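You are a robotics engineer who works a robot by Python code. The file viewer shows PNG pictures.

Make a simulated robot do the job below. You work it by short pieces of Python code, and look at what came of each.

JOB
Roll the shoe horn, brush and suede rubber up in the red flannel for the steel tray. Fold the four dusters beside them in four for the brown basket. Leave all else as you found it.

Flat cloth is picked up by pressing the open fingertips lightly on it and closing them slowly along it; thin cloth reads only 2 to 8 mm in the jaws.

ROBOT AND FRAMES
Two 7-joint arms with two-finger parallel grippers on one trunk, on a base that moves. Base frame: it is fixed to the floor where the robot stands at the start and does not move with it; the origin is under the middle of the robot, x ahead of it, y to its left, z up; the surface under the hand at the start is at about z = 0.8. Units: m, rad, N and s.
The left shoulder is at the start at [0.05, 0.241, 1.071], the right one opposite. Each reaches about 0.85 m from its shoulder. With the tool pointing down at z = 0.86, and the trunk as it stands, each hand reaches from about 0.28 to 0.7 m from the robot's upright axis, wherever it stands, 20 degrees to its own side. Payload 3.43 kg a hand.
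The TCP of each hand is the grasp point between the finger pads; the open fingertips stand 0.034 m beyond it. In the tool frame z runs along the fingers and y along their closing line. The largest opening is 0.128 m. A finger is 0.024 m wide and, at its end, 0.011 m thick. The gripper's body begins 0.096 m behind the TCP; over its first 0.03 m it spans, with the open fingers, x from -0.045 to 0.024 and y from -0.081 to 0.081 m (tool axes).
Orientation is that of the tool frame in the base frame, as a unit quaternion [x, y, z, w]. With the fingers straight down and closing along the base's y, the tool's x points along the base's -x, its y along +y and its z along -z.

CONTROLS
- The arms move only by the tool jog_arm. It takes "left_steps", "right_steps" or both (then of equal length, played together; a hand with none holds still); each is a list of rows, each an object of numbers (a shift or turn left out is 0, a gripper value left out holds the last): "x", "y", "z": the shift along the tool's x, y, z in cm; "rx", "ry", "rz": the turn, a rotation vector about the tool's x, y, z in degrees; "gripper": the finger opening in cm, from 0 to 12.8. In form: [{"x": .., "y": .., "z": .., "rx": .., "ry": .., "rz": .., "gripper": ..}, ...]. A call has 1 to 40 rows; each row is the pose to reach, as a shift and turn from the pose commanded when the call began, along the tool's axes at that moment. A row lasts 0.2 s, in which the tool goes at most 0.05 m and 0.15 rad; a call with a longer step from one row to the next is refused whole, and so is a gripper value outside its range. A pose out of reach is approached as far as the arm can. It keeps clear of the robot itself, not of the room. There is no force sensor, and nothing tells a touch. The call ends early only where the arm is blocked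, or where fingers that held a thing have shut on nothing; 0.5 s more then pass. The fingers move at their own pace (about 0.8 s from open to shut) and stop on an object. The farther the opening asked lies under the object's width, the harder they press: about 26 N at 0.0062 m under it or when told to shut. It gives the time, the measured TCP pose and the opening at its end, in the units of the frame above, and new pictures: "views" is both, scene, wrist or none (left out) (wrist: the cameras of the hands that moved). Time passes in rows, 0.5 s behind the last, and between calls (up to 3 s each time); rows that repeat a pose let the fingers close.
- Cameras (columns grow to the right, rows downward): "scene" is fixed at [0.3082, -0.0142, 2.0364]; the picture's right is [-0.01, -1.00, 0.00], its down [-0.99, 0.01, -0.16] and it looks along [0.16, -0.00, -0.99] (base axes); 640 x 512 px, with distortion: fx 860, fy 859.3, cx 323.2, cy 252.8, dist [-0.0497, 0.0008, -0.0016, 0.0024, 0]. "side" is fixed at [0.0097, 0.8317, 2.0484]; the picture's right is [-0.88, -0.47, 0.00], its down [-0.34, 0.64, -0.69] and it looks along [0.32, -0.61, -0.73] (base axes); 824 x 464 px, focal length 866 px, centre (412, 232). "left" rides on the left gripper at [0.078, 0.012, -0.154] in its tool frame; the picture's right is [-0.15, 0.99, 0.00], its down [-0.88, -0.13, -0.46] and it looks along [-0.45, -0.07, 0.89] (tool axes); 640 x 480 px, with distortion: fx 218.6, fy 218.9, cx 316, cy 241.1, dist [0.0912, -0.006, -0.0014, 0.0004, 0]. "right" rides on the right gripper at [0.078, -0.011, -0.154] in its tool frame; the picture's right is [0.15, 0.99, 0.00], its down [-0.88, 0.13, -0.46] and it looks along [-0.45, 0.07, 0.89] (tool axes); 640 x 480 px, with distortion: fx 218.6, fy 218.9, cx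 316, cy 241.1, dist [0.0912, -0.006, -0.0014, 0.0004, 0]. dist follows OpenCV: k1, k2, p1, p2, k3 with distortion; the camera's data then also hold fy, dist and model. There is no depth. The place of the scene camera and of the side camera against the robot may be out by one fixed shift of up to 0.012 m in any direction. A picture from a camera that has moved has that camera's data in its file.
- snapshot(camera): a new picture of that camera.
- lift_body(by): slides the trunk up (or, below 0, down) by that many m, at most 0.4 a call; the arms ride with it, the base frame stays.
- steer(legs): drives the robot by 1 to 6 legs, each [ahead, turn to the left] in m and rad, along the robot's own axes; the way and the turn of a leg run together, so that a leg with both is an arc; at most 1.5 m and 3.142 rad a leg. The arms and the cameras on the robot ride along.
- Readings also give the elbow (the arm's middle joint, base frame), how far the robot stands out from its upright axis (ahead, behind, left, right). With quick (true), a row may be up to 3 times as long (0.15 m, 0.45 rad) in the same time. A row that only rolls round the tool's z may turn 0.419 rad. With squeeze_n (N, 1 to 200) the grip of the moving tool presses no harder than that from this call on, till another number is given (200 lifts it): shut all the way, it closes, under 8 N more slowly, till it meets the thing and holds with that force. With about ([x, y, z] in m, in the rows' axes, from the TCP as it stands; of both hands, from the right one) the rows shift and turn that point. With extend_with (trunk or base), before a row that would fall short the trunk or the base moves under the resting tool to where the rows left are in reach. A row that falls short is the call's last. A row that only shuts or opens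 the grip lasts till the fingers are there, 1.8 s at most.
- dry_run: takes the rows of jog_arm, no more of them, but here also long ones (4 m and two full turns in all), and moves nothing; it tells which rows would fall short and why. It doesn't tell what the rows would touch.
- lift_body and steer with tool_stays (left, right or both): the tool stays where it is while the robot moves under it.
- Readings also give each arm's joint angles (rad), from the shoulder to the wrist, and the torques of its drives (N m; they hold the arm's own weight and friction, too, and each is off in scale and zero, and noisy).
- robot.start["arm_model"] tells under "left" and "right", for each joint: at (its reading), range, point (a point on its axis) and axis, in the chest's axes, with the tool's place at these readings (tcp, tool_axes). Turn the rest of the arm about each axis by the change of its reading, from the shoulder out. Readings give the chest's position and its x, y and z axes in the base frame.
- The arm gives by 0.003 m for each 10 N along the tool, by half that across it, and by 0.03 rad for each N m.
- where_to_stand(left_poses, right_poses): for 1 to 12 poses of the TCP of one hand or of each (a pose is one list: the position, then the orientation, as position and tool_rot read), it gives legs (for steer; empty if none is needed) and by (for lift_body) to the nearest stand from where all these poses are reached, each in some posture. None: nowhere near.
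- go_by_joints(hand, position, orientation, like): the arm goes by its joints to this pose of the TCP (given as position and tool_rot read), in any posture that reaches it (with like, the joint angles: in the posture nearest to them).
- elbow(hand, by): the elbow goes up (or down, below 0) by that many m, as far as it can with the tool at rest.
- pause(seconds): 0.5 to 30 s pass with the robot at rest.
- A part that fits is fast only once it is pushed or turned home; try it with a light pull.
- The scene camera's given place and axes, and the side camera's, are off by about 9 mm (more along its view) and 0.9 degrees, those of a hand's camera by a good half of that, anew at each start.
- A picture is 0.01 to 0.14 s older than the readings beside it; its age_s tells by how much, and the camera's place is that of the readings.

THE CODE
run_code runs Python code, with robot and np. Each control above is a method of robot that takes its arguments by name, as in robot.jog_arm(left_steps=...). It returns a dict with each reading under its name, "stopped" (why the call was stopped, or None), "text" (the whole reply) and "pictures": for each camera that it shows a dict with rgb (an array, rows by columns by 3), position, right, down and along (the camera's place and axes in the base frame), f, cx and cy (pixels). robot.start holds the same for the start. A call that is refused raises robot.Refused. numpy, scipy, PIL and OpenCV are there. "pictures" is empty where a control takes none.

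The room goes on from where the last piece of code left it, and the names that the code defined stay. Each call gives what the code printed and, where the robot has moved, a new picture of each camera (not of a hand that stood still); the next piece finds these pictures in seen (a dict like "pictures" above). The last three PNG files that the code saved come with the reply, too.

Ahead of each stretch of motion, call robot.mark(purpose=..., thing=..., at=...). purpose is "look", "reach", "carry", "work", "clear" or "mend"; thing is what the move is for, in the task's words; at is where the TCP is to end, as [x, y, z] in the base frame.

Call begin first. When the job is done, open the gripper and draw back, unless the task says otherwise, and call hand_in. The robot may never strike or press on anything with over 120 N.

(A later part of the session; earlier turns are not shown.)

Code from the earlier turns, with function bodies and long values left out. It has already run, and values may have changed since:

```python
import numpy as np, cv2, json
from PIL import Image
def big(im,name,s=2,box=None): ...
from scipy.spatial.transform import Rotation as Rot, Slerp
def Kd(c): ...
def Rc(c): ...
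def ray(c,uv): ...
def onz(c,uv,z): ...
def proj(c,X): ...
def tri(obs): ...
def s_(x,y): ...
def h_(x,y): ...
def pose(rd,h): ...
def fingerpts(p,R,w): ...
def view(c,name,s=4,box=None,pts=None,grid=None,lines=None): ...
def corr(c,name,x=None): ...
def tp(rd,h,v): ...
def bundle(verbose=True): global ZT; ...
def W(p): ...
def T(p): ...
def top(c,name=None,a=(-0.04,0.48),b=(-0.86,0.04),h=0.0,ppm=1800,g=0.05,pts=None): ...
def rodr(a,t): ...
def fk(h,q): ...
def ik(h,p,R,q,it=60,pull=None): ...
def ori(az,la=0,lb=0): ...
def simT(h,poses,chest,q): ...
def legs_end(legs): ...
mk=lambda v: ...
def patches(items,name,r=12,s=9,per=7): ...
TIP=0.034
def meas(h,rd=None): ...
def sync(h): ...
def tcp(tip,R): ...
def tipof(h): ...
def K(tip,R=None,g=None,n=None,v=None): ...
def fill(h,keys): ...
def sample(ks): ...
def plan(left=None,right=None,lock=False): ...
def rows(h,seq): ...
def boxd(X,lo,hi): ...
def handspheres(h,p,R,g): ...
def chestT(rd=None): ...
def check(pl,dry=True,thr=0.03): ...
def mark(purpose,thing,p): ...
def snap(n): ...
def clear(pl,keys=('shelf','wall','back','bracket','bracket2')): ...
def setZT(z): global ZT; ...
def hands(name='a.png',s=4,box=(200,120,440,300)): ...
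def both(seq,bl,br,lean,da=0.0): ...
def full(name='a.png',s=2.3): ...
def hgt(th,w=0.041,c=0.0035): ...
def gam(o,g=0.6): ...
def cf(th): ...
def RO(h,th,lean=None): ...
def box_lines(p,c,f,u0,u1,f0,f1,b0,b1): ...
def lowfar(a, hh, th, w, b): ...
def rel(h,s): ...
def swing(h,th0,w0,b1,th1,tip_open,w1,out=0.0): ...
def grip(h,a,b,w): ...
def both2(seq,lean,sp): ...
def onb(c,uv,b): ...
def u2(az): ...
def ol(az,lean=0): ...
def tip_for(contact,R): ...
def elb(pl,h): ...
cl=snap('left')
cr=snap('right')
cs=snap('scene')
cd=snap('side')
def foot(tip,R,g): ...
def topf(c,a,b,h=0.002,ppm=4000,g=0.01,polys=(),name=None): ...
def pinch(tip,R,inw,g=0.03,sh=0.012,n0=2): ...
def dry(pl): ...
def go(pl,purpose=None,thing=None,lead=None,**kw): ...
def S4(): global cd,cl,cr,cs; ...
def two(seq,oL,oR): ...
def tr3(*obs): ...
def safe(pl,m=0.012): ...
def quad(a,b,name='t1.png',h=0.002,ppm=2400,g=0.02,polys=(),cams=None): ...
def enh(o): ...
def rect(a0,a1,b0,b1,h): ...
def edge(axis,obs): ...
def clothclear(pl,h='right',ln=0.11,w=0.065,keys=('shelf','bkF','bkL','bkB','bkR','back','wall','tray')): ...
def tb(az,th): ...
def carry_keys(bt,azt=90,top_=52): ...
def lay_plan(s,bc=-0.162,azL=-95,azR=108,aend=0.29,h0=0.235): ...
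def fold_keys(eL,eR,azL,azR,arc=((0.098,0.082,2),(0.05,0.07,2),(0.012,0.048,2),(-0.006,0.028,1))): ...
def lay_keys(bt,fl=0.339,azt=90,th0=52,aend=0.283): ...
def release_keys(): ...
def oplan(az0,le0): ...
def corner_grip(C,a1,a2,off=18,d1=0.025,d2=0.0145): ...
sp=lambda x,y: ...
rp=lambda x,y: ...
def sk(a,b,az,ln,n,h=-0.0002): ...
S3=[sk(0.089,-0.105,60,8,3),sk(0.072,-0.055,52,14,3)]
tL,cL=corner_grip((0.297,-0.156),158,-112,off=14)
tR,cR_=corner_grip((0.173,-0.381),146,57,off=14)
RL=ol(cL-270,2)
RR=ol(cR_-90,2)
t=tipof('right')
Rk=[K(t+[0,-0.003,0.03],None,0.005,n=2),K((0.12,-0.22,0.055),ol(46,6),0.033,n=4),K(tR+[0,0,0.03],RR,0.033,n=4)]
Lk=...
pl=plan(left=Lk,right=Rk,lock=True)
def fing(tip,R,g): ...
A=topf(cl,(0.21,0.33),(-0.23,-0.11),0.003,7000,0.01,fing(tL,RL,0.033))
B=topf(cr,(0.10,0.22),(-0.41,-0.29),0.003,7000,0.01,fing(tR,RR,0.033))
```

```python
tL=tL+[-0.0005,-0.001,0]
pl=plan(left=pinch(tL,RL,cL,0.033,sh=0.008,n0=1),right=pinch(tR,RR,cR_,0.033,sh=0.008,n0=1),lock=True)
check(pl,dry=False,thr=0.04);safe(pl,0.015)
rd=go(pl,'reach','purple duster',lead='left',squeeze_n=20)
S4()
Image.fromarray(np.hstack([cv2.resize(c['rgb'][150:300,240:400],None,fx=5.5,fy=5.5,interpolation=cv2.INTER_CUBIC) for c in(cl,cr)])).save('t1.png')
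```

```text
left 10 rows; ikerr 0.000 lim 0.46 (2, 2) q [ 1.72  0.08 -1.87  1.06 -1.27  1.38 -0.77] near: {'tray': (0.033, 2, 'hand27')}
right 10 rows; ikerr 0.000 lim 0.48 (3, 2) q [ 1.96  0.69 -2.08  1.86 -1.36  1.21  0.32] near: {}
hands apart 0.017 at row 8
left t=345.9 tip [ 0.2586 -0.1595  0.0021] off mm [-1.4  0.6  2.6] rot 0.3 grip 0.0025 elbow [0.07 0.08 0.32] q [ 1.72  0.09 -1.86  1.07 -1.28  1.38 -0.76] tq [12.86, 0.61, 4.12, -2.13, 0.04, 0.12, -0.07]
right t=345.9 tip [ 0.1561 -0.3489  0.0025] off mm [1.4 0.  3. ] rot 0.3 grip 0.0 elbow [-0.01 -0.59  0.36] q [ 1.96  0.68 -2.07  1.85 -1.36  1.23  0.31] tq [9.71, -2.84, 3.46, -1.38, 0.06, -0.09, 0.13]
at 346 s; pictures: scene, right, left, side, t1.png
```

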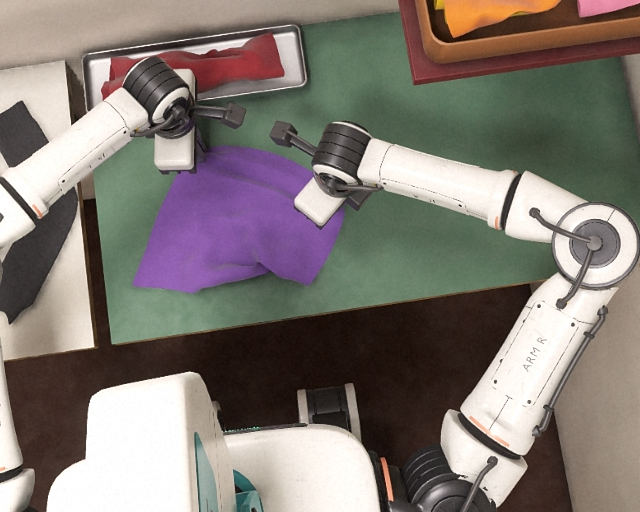

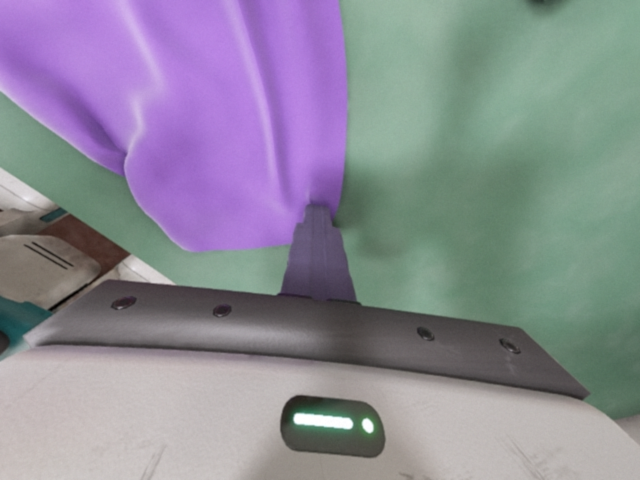

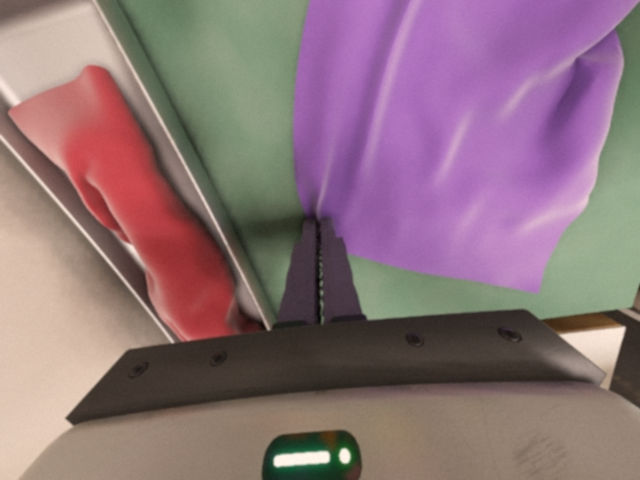

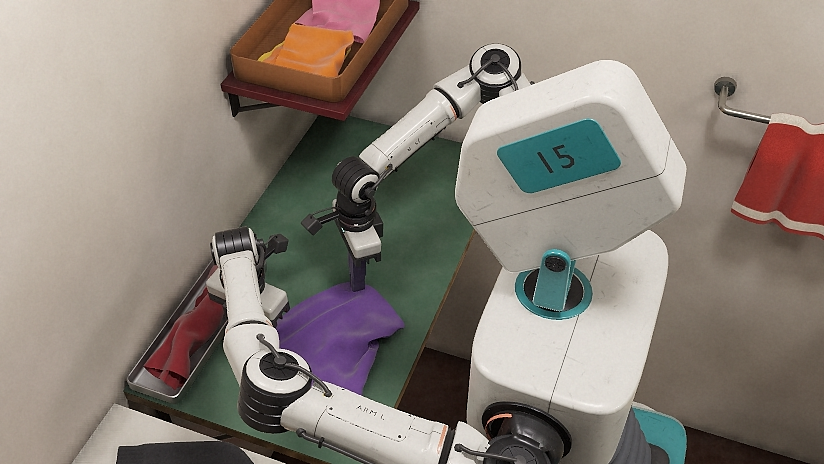

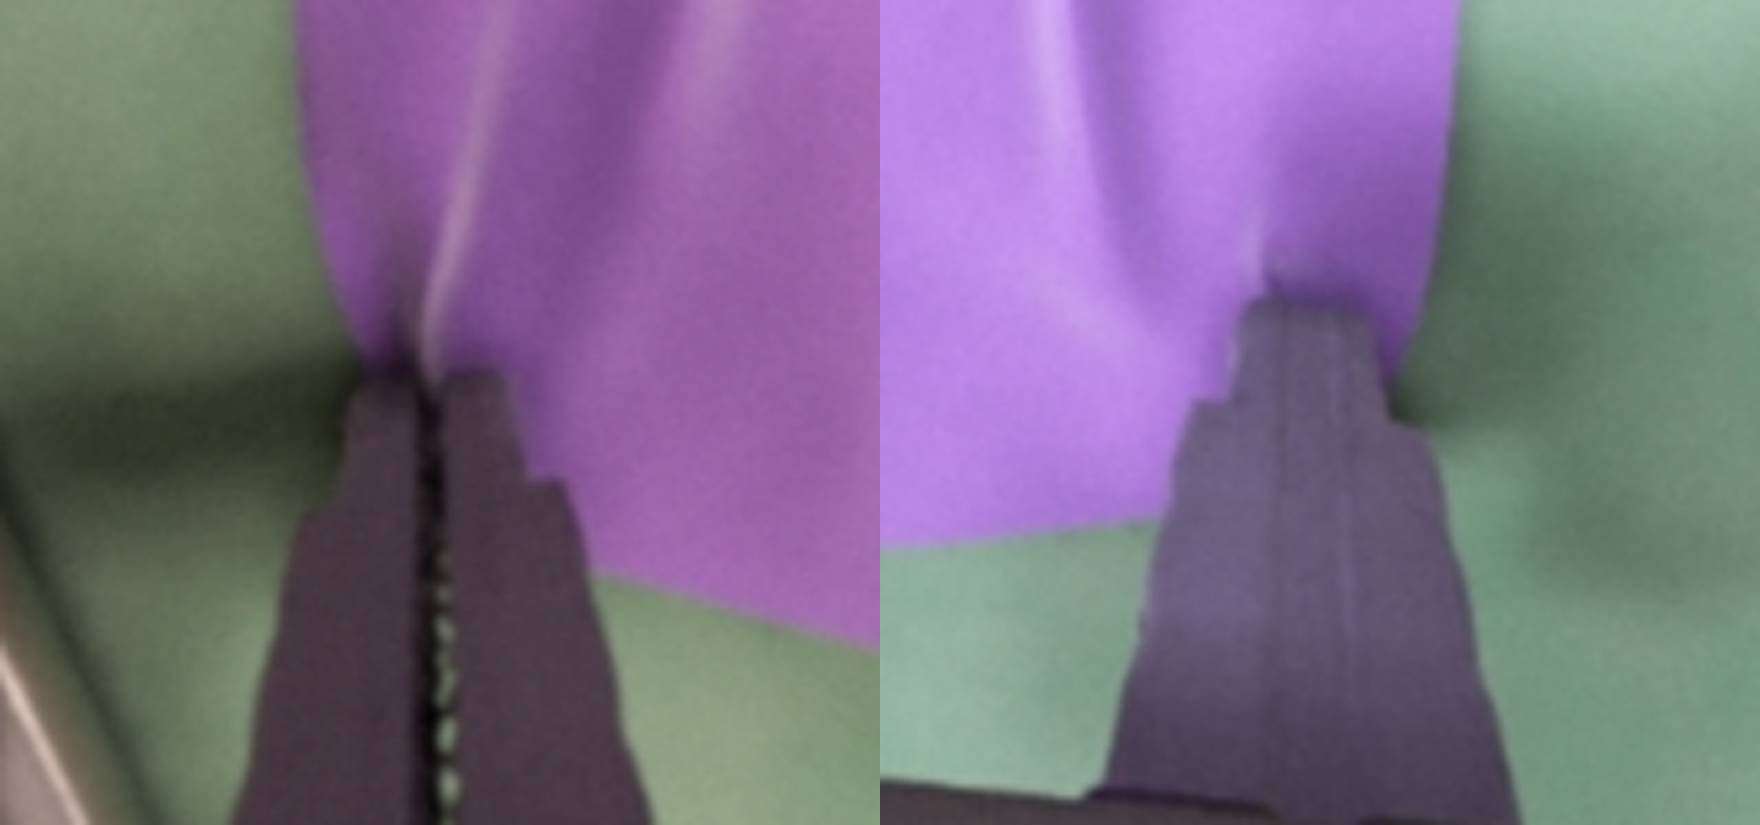

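```python
t=tipof('right')
pl=plan(right=[K(t+[0,0,0.008],None,0.0,n=1),K(t+[0.001,-0.001,0.02],None,0.042,n=3)])
rd=go(pl,'mend','purple duster')
S4()
A=topf(cs,(0.08,0.24),(-0.42,-0.26),0.003,5400,0.01)
B=topf(cr,(0.08,0.24),(-0.42,-0.26),0.003,5400,0.01,fing(tR,RR,0.033))
Image.fromarray(np.hstack([topf(cd,(0.08,0.24),(-0.42,-0.26),0.003,5400,0.01),B])).save('t1.png')
```

```text
right t=347.0 tip [ 0.1556 -0.3503  0.0197] off mm [-0.2 -0.4  0.2] rot 0.2 grip 0.0421 elbow [-0.02 -0.59  0.37] q [ 2.    0.69 -2.07  1.86 -1.32  1.25  0.3 ] tq [11.97, -2.21, 5.31, -2.72, -0.14, 0.1, 0.1]
at 347 s; pictures: scene, right, side, t1.png
```

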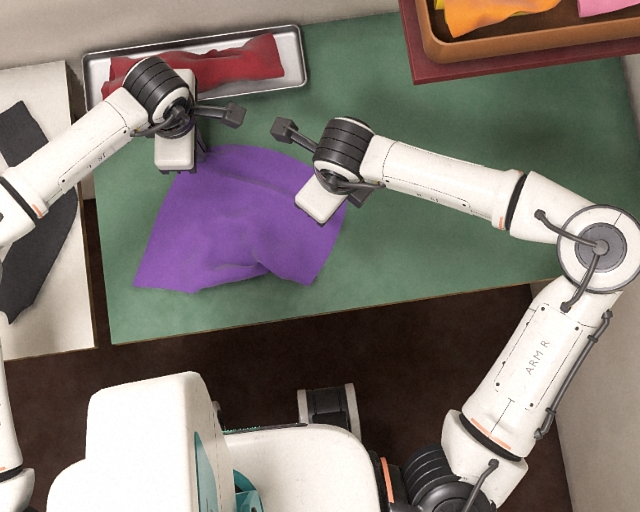

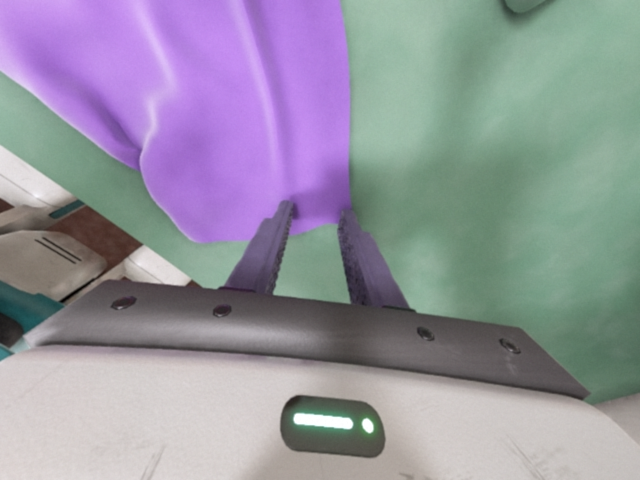

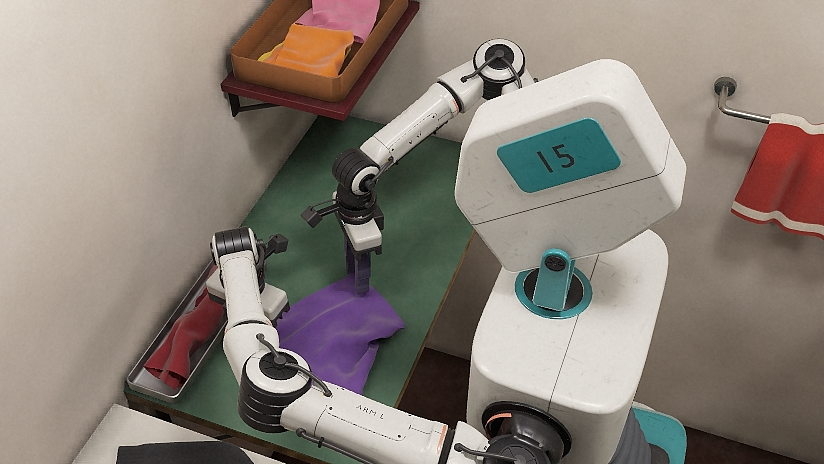

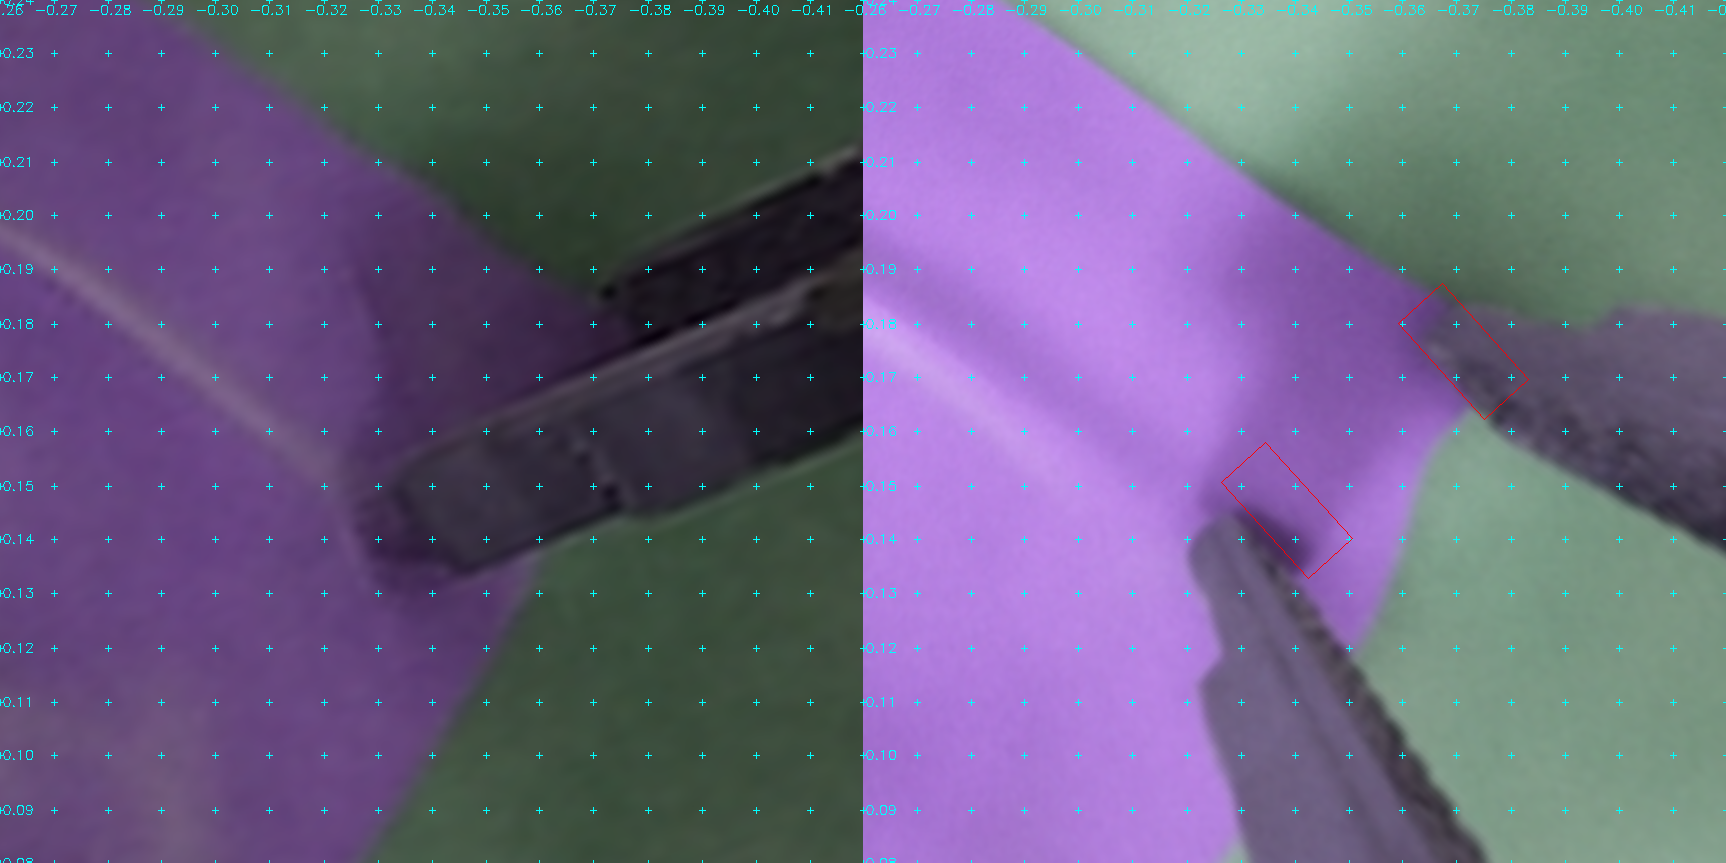

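```python
tR,cR_=corner_grip((0.1755,-0.379),148,58,off=10,d1=0.029,d2=0.0155);tR[2]=-0.001
RR=ol(cR_-90,2)
# tip the hand a little so that the inner finger bears first
ax=np.r_[u2(cR_+90)[:2],0];RRt=Rot.from_rotvec(np.radians(0.6)*ax)*RR
print(tR,cR_,[round(float((RRt.apply([0,s*0.025,0]))[2]),5) for s in(1,-1)],RRt.apply([0,1,0]))
Image.fromarray(topf(cr,(0.08,0.24),(-0.42,-0.26),0.003,5400,0.01,fing(tR,RR,0.041))).save('t1.png')
pl=plan(right=pinch(tR,RRt,cR_,0.041,sh=0.008,n0=1));check(pl,dry=False,thr=0.04)
```

```text
[ 0.1591 -0.3505 -0.001 ] 138 [0.00026, -0.00026] [ 0.7431 -0.6691  0.0105]
right 10 rows; ikerr 0.000 lim 0.48 (3, 2) q [ 1.96  0.67 -2.08  1.87 -1.37  1.21  0.23] near: {'table': (0.04, 9, 'hand27')}
hands apart 0.015 at row 6
at 347 s; pictures: t1.png
```

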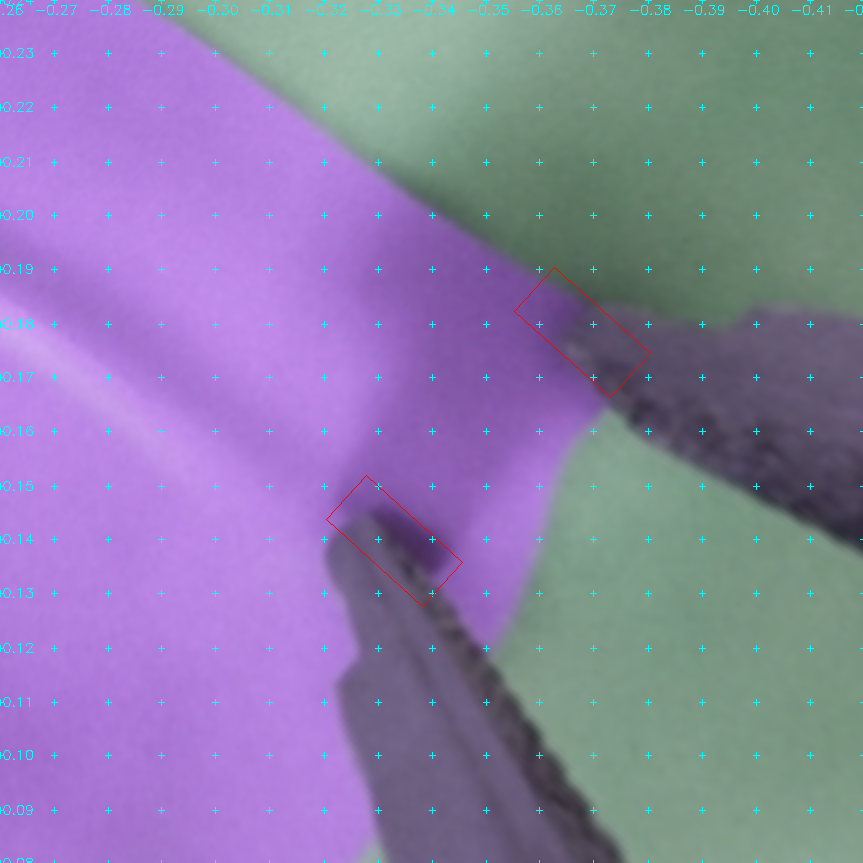

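```python
safe(pl,0.015) if False else None
rd=go(pl,'mend','purple duster',squeeze_n=20)
S4()
Image.fromarray(np.hstack([cv2.resize(c['rgb'][150:300,240:400],None,fx=5.5,fy=5.5,interpolation=cv2.INTER_CUBIC) for c in(cl,cr)])).save('t1.png')
print(rd['left_grip_width'])
```

```text
right t=350.0 tip [ 0.1545 -0.345   0.0025] off mm [1.1 0.2 3.5] rot 0.3 grip 0.0023 elbow [-0.01 -0.59  0.36] q [ 1.96  0.68 -2.07  1.87 -1.37  1.22  0.23] tq [9.96, -3.56, 3.41, -1.3, 0.09, -0.25, 0.17]
0.0025
at 350 s; pictures: scene, right, side, t1.png
```

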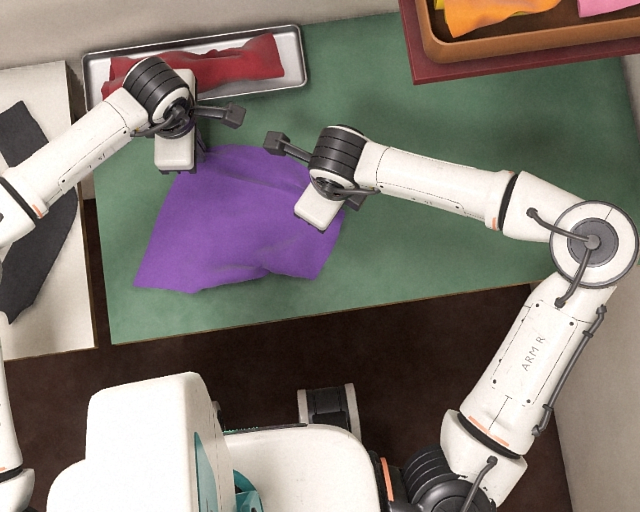

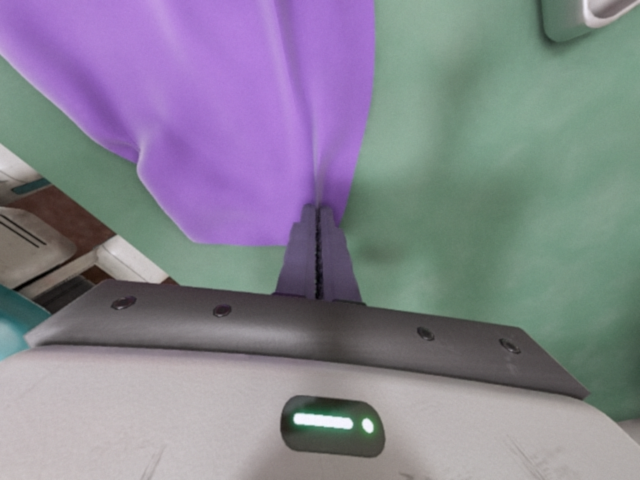

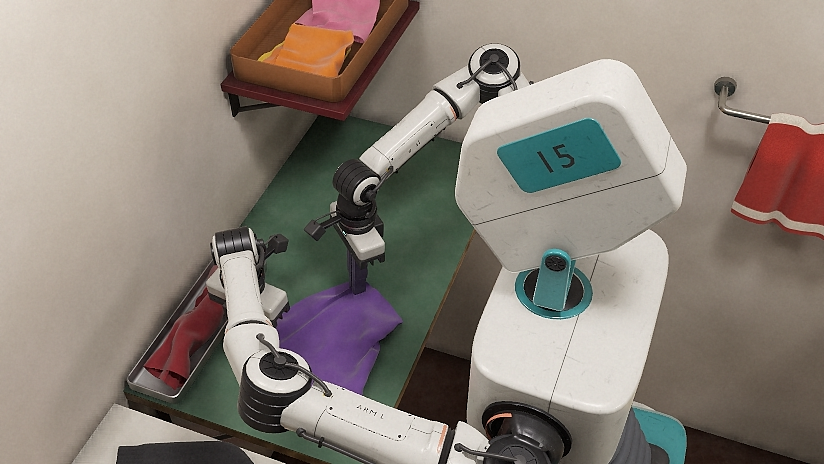

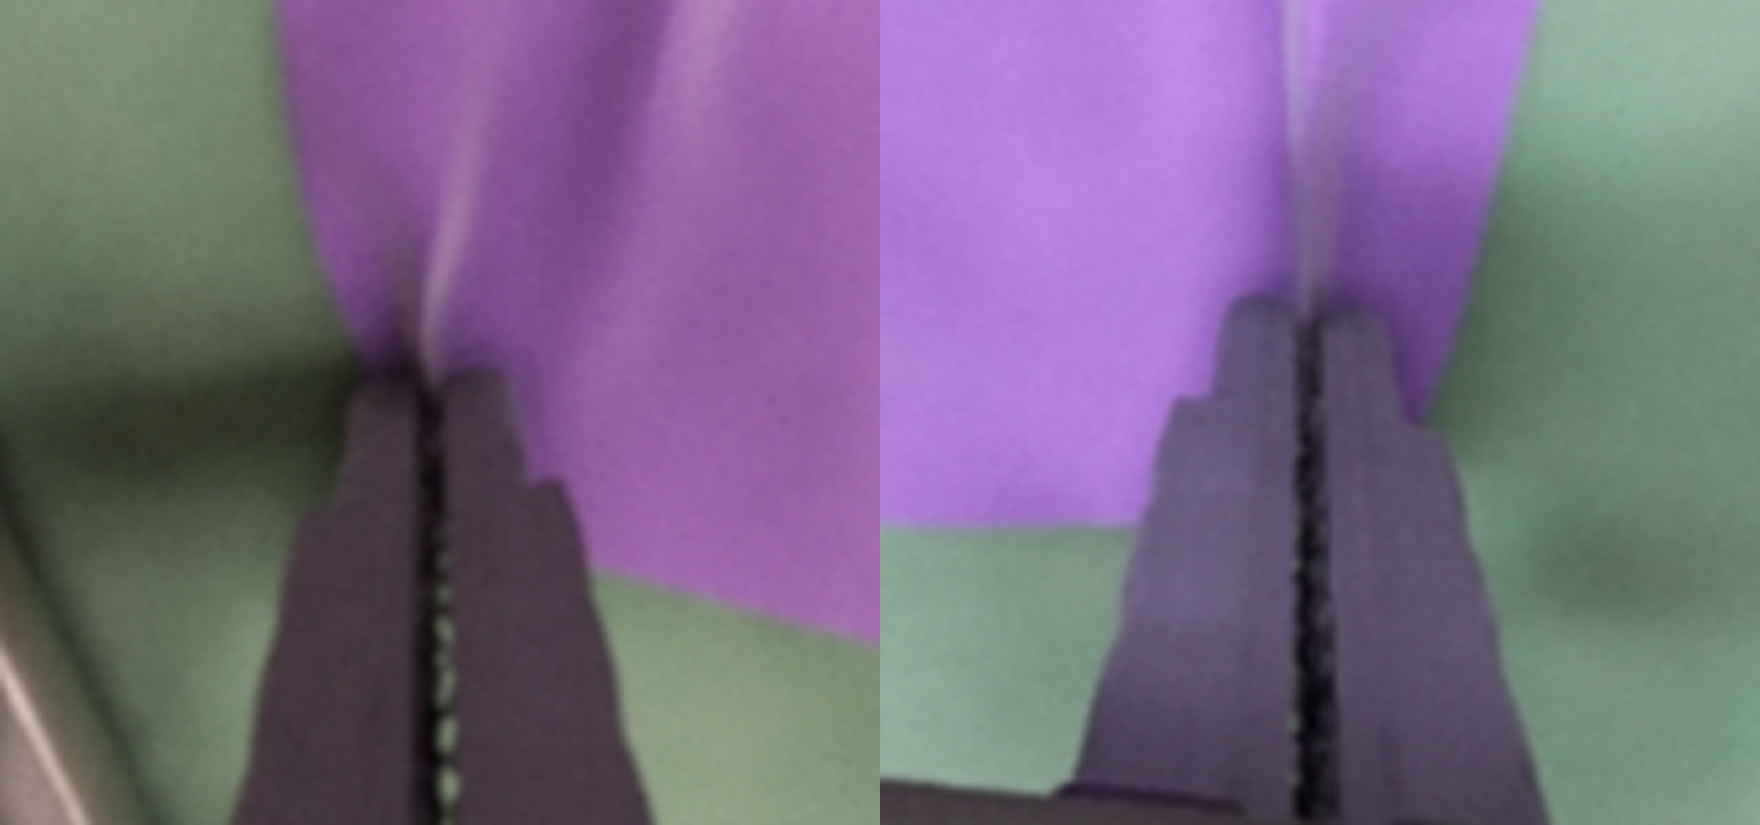

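```python
def pair(a,b,rot,s,h):
    d=u2(90+rot)*s/2;m=np.array([a,b,h]);return m+d,m-d
seq=[(0.222,-0.228,-23,0.214,0.045,3),(0.257,-0.188,-10,0.216,0.14,3),(0.288,-0.162,0,0.217,0.26,5)]
oL=[ori(-94,-3,7),ori(-84,-9,15),ori(-75,-15,21)];oR=[ori(54,-3,-4),ori(66,-9,-9),ori(76,-15,-16)]
Lk=[K(pair(*s[:5])[0],o,None,s[5]) for s,o in zip(seq,oL)];Rk=[K(pair(*s[:5])[1],o,None,s[5]) for s,o in zip(seq,oR)]
pl=plan(left=Lk,right=Rk,lock=True);check(pl,dry=True,thr=0.06)
print([round(float(np.linalg.norm((a[0]+a[1].apply([0,0,TIP]))-(b[0]+b[1].apply([0,0,TIP])))),4) for a,b in zip(pl['left'],pl['right'])])
```

```text
left 11 rows; ikerr 0.000 lim 0.55 (2, 0) q [ 2.08  0.58 -1.65  1.28 -1.12  1.44 -0.59] near: {'table': (0.051, 0, 'hand23'), 'tray': (0.06, 0, 'hand27')}
right 11 rows; ikerr 0.000 lim 0.51 (3, 0) q [ 2.12  0.45 -1.72  1.2  -1.11  1.46 -0.61] near: {'shelf': (0.045, 3, 'arm'), 'table': (0.05, 0, 'hand27'), 'bkF': (0.056, 5, 'arm'), 'bkL': (0.056, 5, 'arm')}
hands apart 0.021 at row 0
every row is in reach
[0.2142, 0.2141, 0.214, 0.2142, 0.2152, 0.216, 0.2163, 0.2168, 0.2174, 0.2176, 0.217]
at 350 s; pictures: scene, side
```

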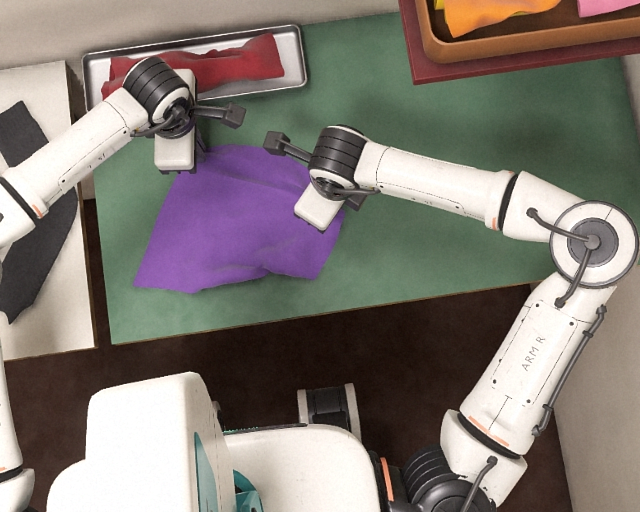

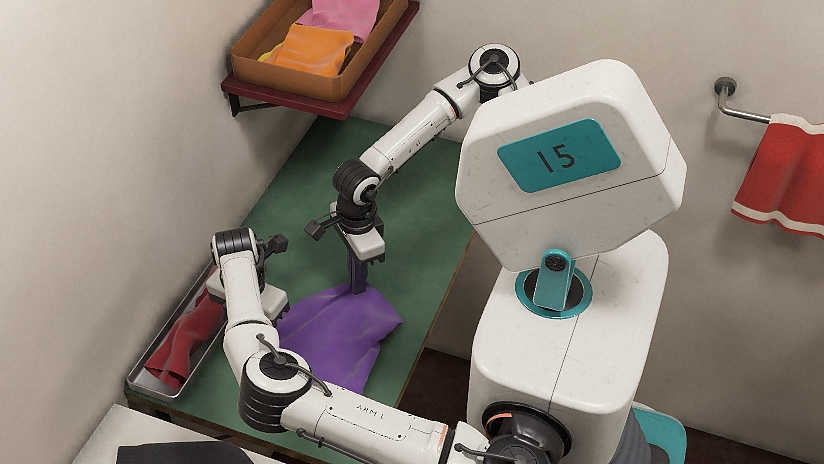

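```python
safe(pl,0.02)
rd=go(pl,'work','purple duster',lead='left')
S4()
Image.fromarray(cd['rgb'][170:420,130:430]).resize((1500,1250),Image.LANCZOS).save('t1.png')
```

```text
left t=352.7 tip [ 0.286  -0.0528  0.2597] off mm [-1.9  0.7 -0.3] rot 0.2 grip 0.0025 elbow [0.   0.23 0.41] q [ 2.08  0.58 -1.65  1.29 -1.12  1.44 -0.58] tq [13.54, -1.37, 5.94, -2.92, -0.09, -0.37, -0.05]
right t=352.7 tip [ 0.2886 -0.2711  0.26  ] off mm [ 0.7 -0.6  0. ] rot 0.2 grip 0.0023 elbow [-0.   -0.53  0.42] q [ 2.12  0.45 -1.72  1.2  -1.1   1.46 -0.61] tq [13.92, -1.89, 4.34, -3.69, -0.36, -0.14, 0.07]
at 353 s; pictures: scene, right, left, side, t1.png
```

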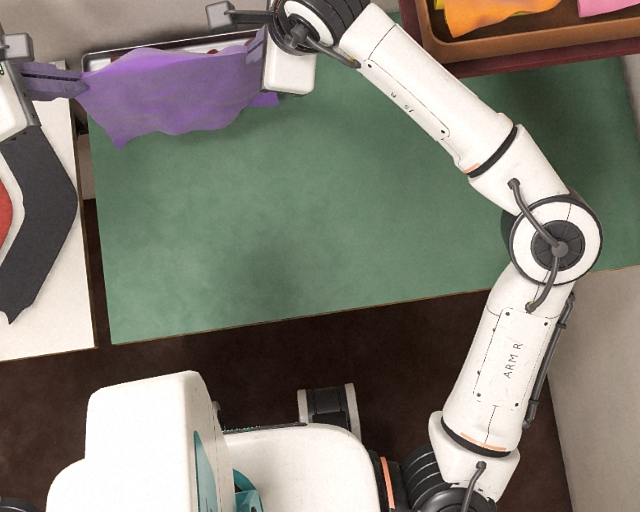

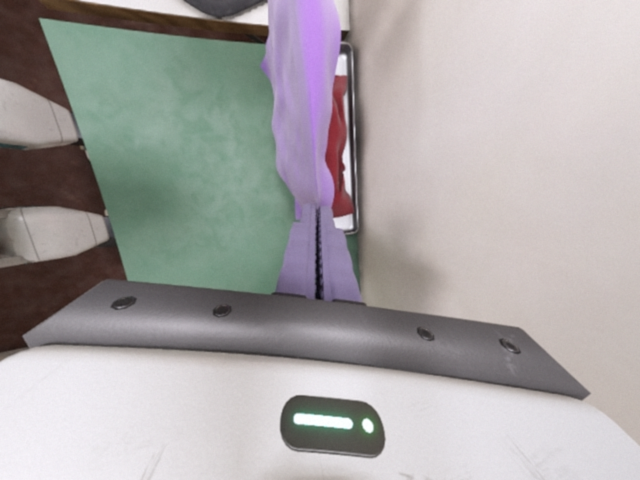

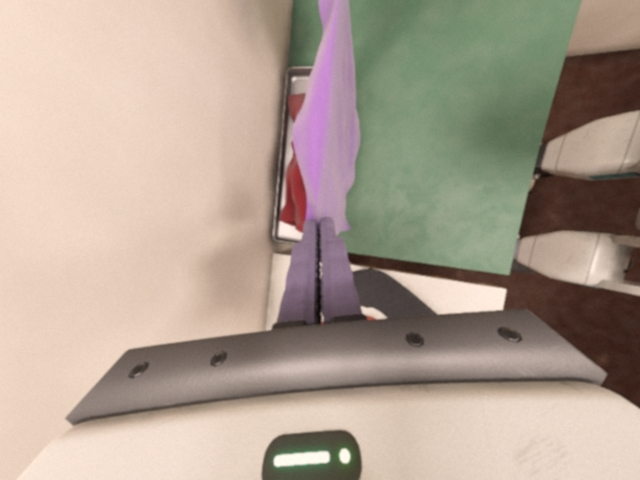

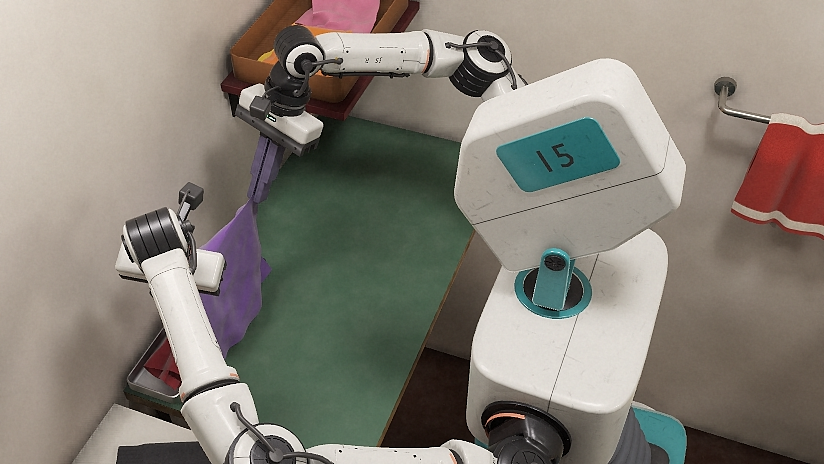

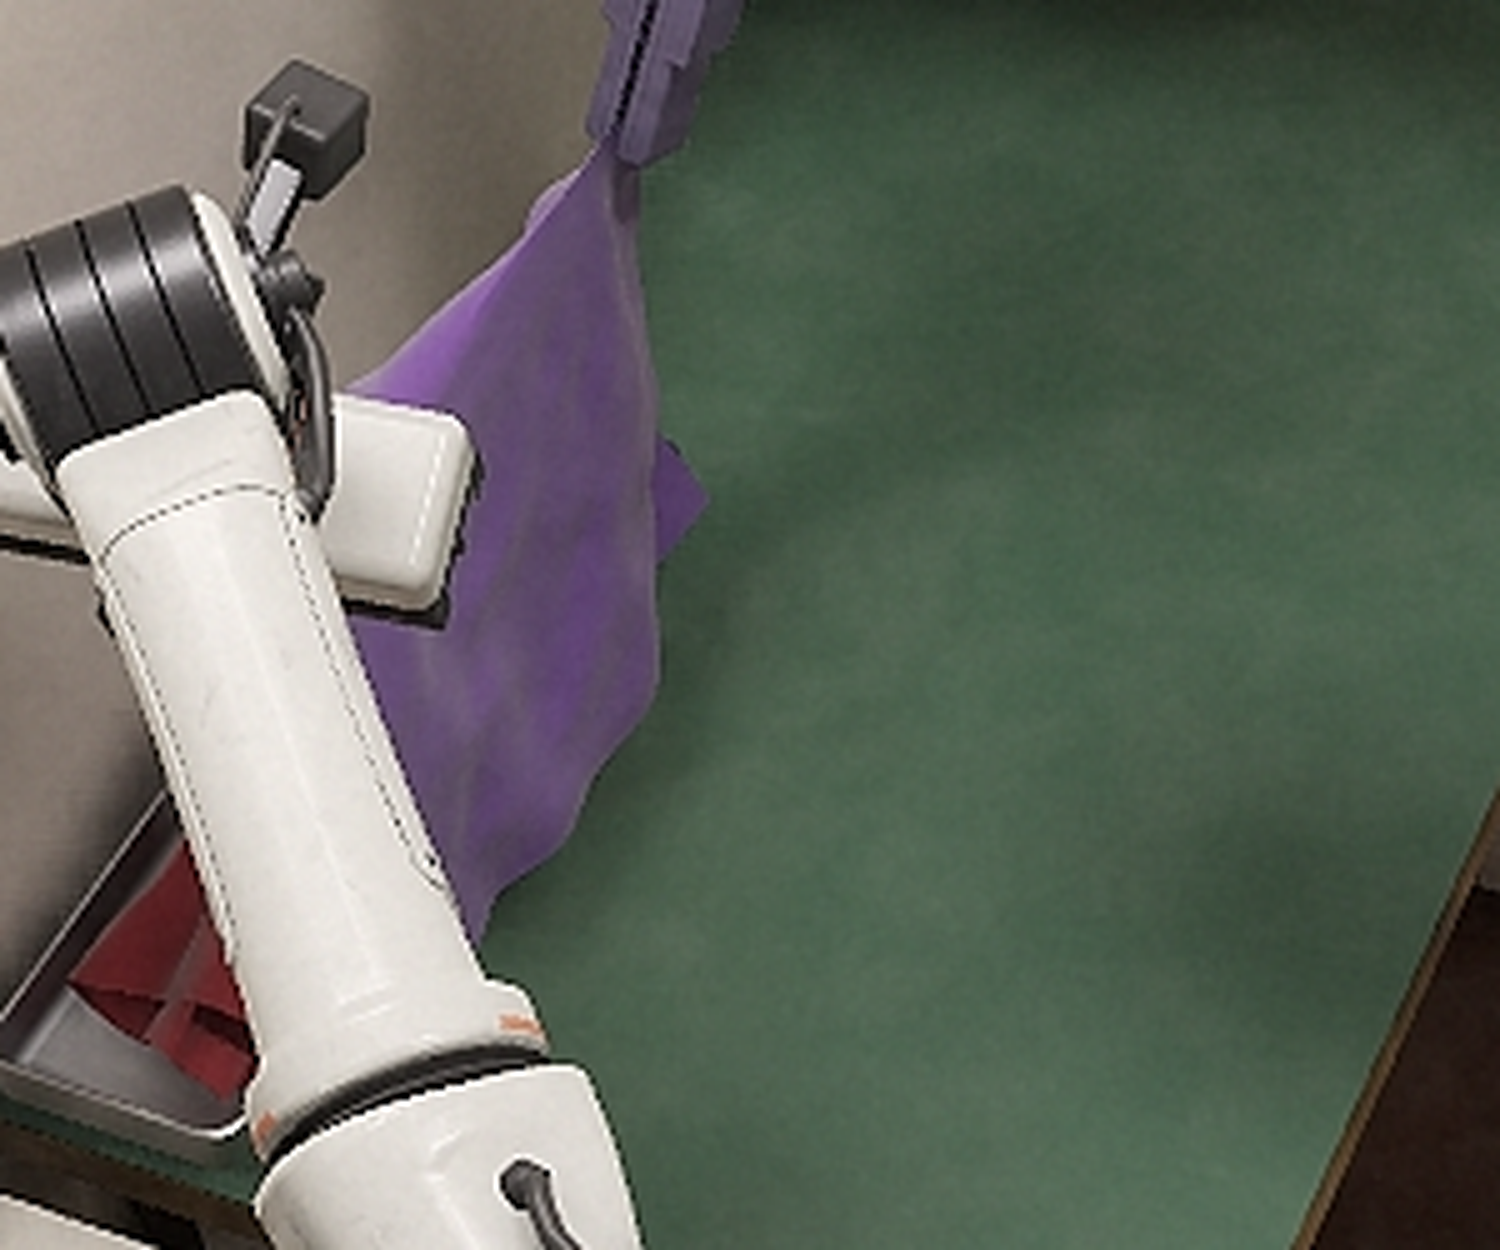

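```python
bc=-0.162;s=0.218
seq=[(0.283,bc,s,0.238,1),(0.248,bc,s,0.185,2),(0.153,bc,s,0.11,4),(0.058,bc,s,0.072,4)]
oL=[ori(-75,-15,20),ori(-75,-14,18),ori(-75,-11,16),ori(-75,-6,14)];oR=[ori(76,-15,-16),ori(76,-14,-15),ori(76,-11,-14),ori(76,-6,-12)]
Lk,Rk=two(seq,oL,oR);pl=plan(left=Lk,right=Rk,lock=True);check(pl,dry=False,thr=0.06);safe(pl,0.02)
rd=go(pl,'work','purple duster',lead='left')
S4()
quad((0.0,0.32),(-0.34,0.02),'t1.png',h=0.003,ppm=2500)
```

```text
left 11 rows; ikerr 0.000 lim 0.19 (4, 10) q [ 2.02  0.9  -1.83  2.32 -1.37  1.2   0.09] near: {}
right 11 rows; ikerr 0.000 lim 0.24 (4, 10) q [ 2.09  0.78 -1.9   2.28 -1.33  1.15  0.07] near: {}
hands apart 0.094 at row 10
left t=357.2 tip [ 0.0559 -0.0533  0.0715] off mm [-2.1 -0.4 -0.5] rot 0.2 grip 0.0025 elbow [-0.04  0.3   0.36] q [ 2.03  0.89 -1.84  2.33 -1.36  1.19  0.1 ] tq [8.4, -1.42, 5.67, -2.73, 0.08, -0.09, -0.08]
right t=357.2 tip [ 0.0579 -0.2714  0.0726] off mm [-0.2 -0.6  0.5] rot 0.4 grip 0.0023 elbow [-0.04 -0.62  0.38] q [ 2.08  0.79 -1.88  2.28 -1.34  1.16  0.08] tq [9.39, -2.3, 4.63, -2.88, -0.15, -0.01, 0.07]
at 357 s; pictures: scene, right, left, side, t1.png
```

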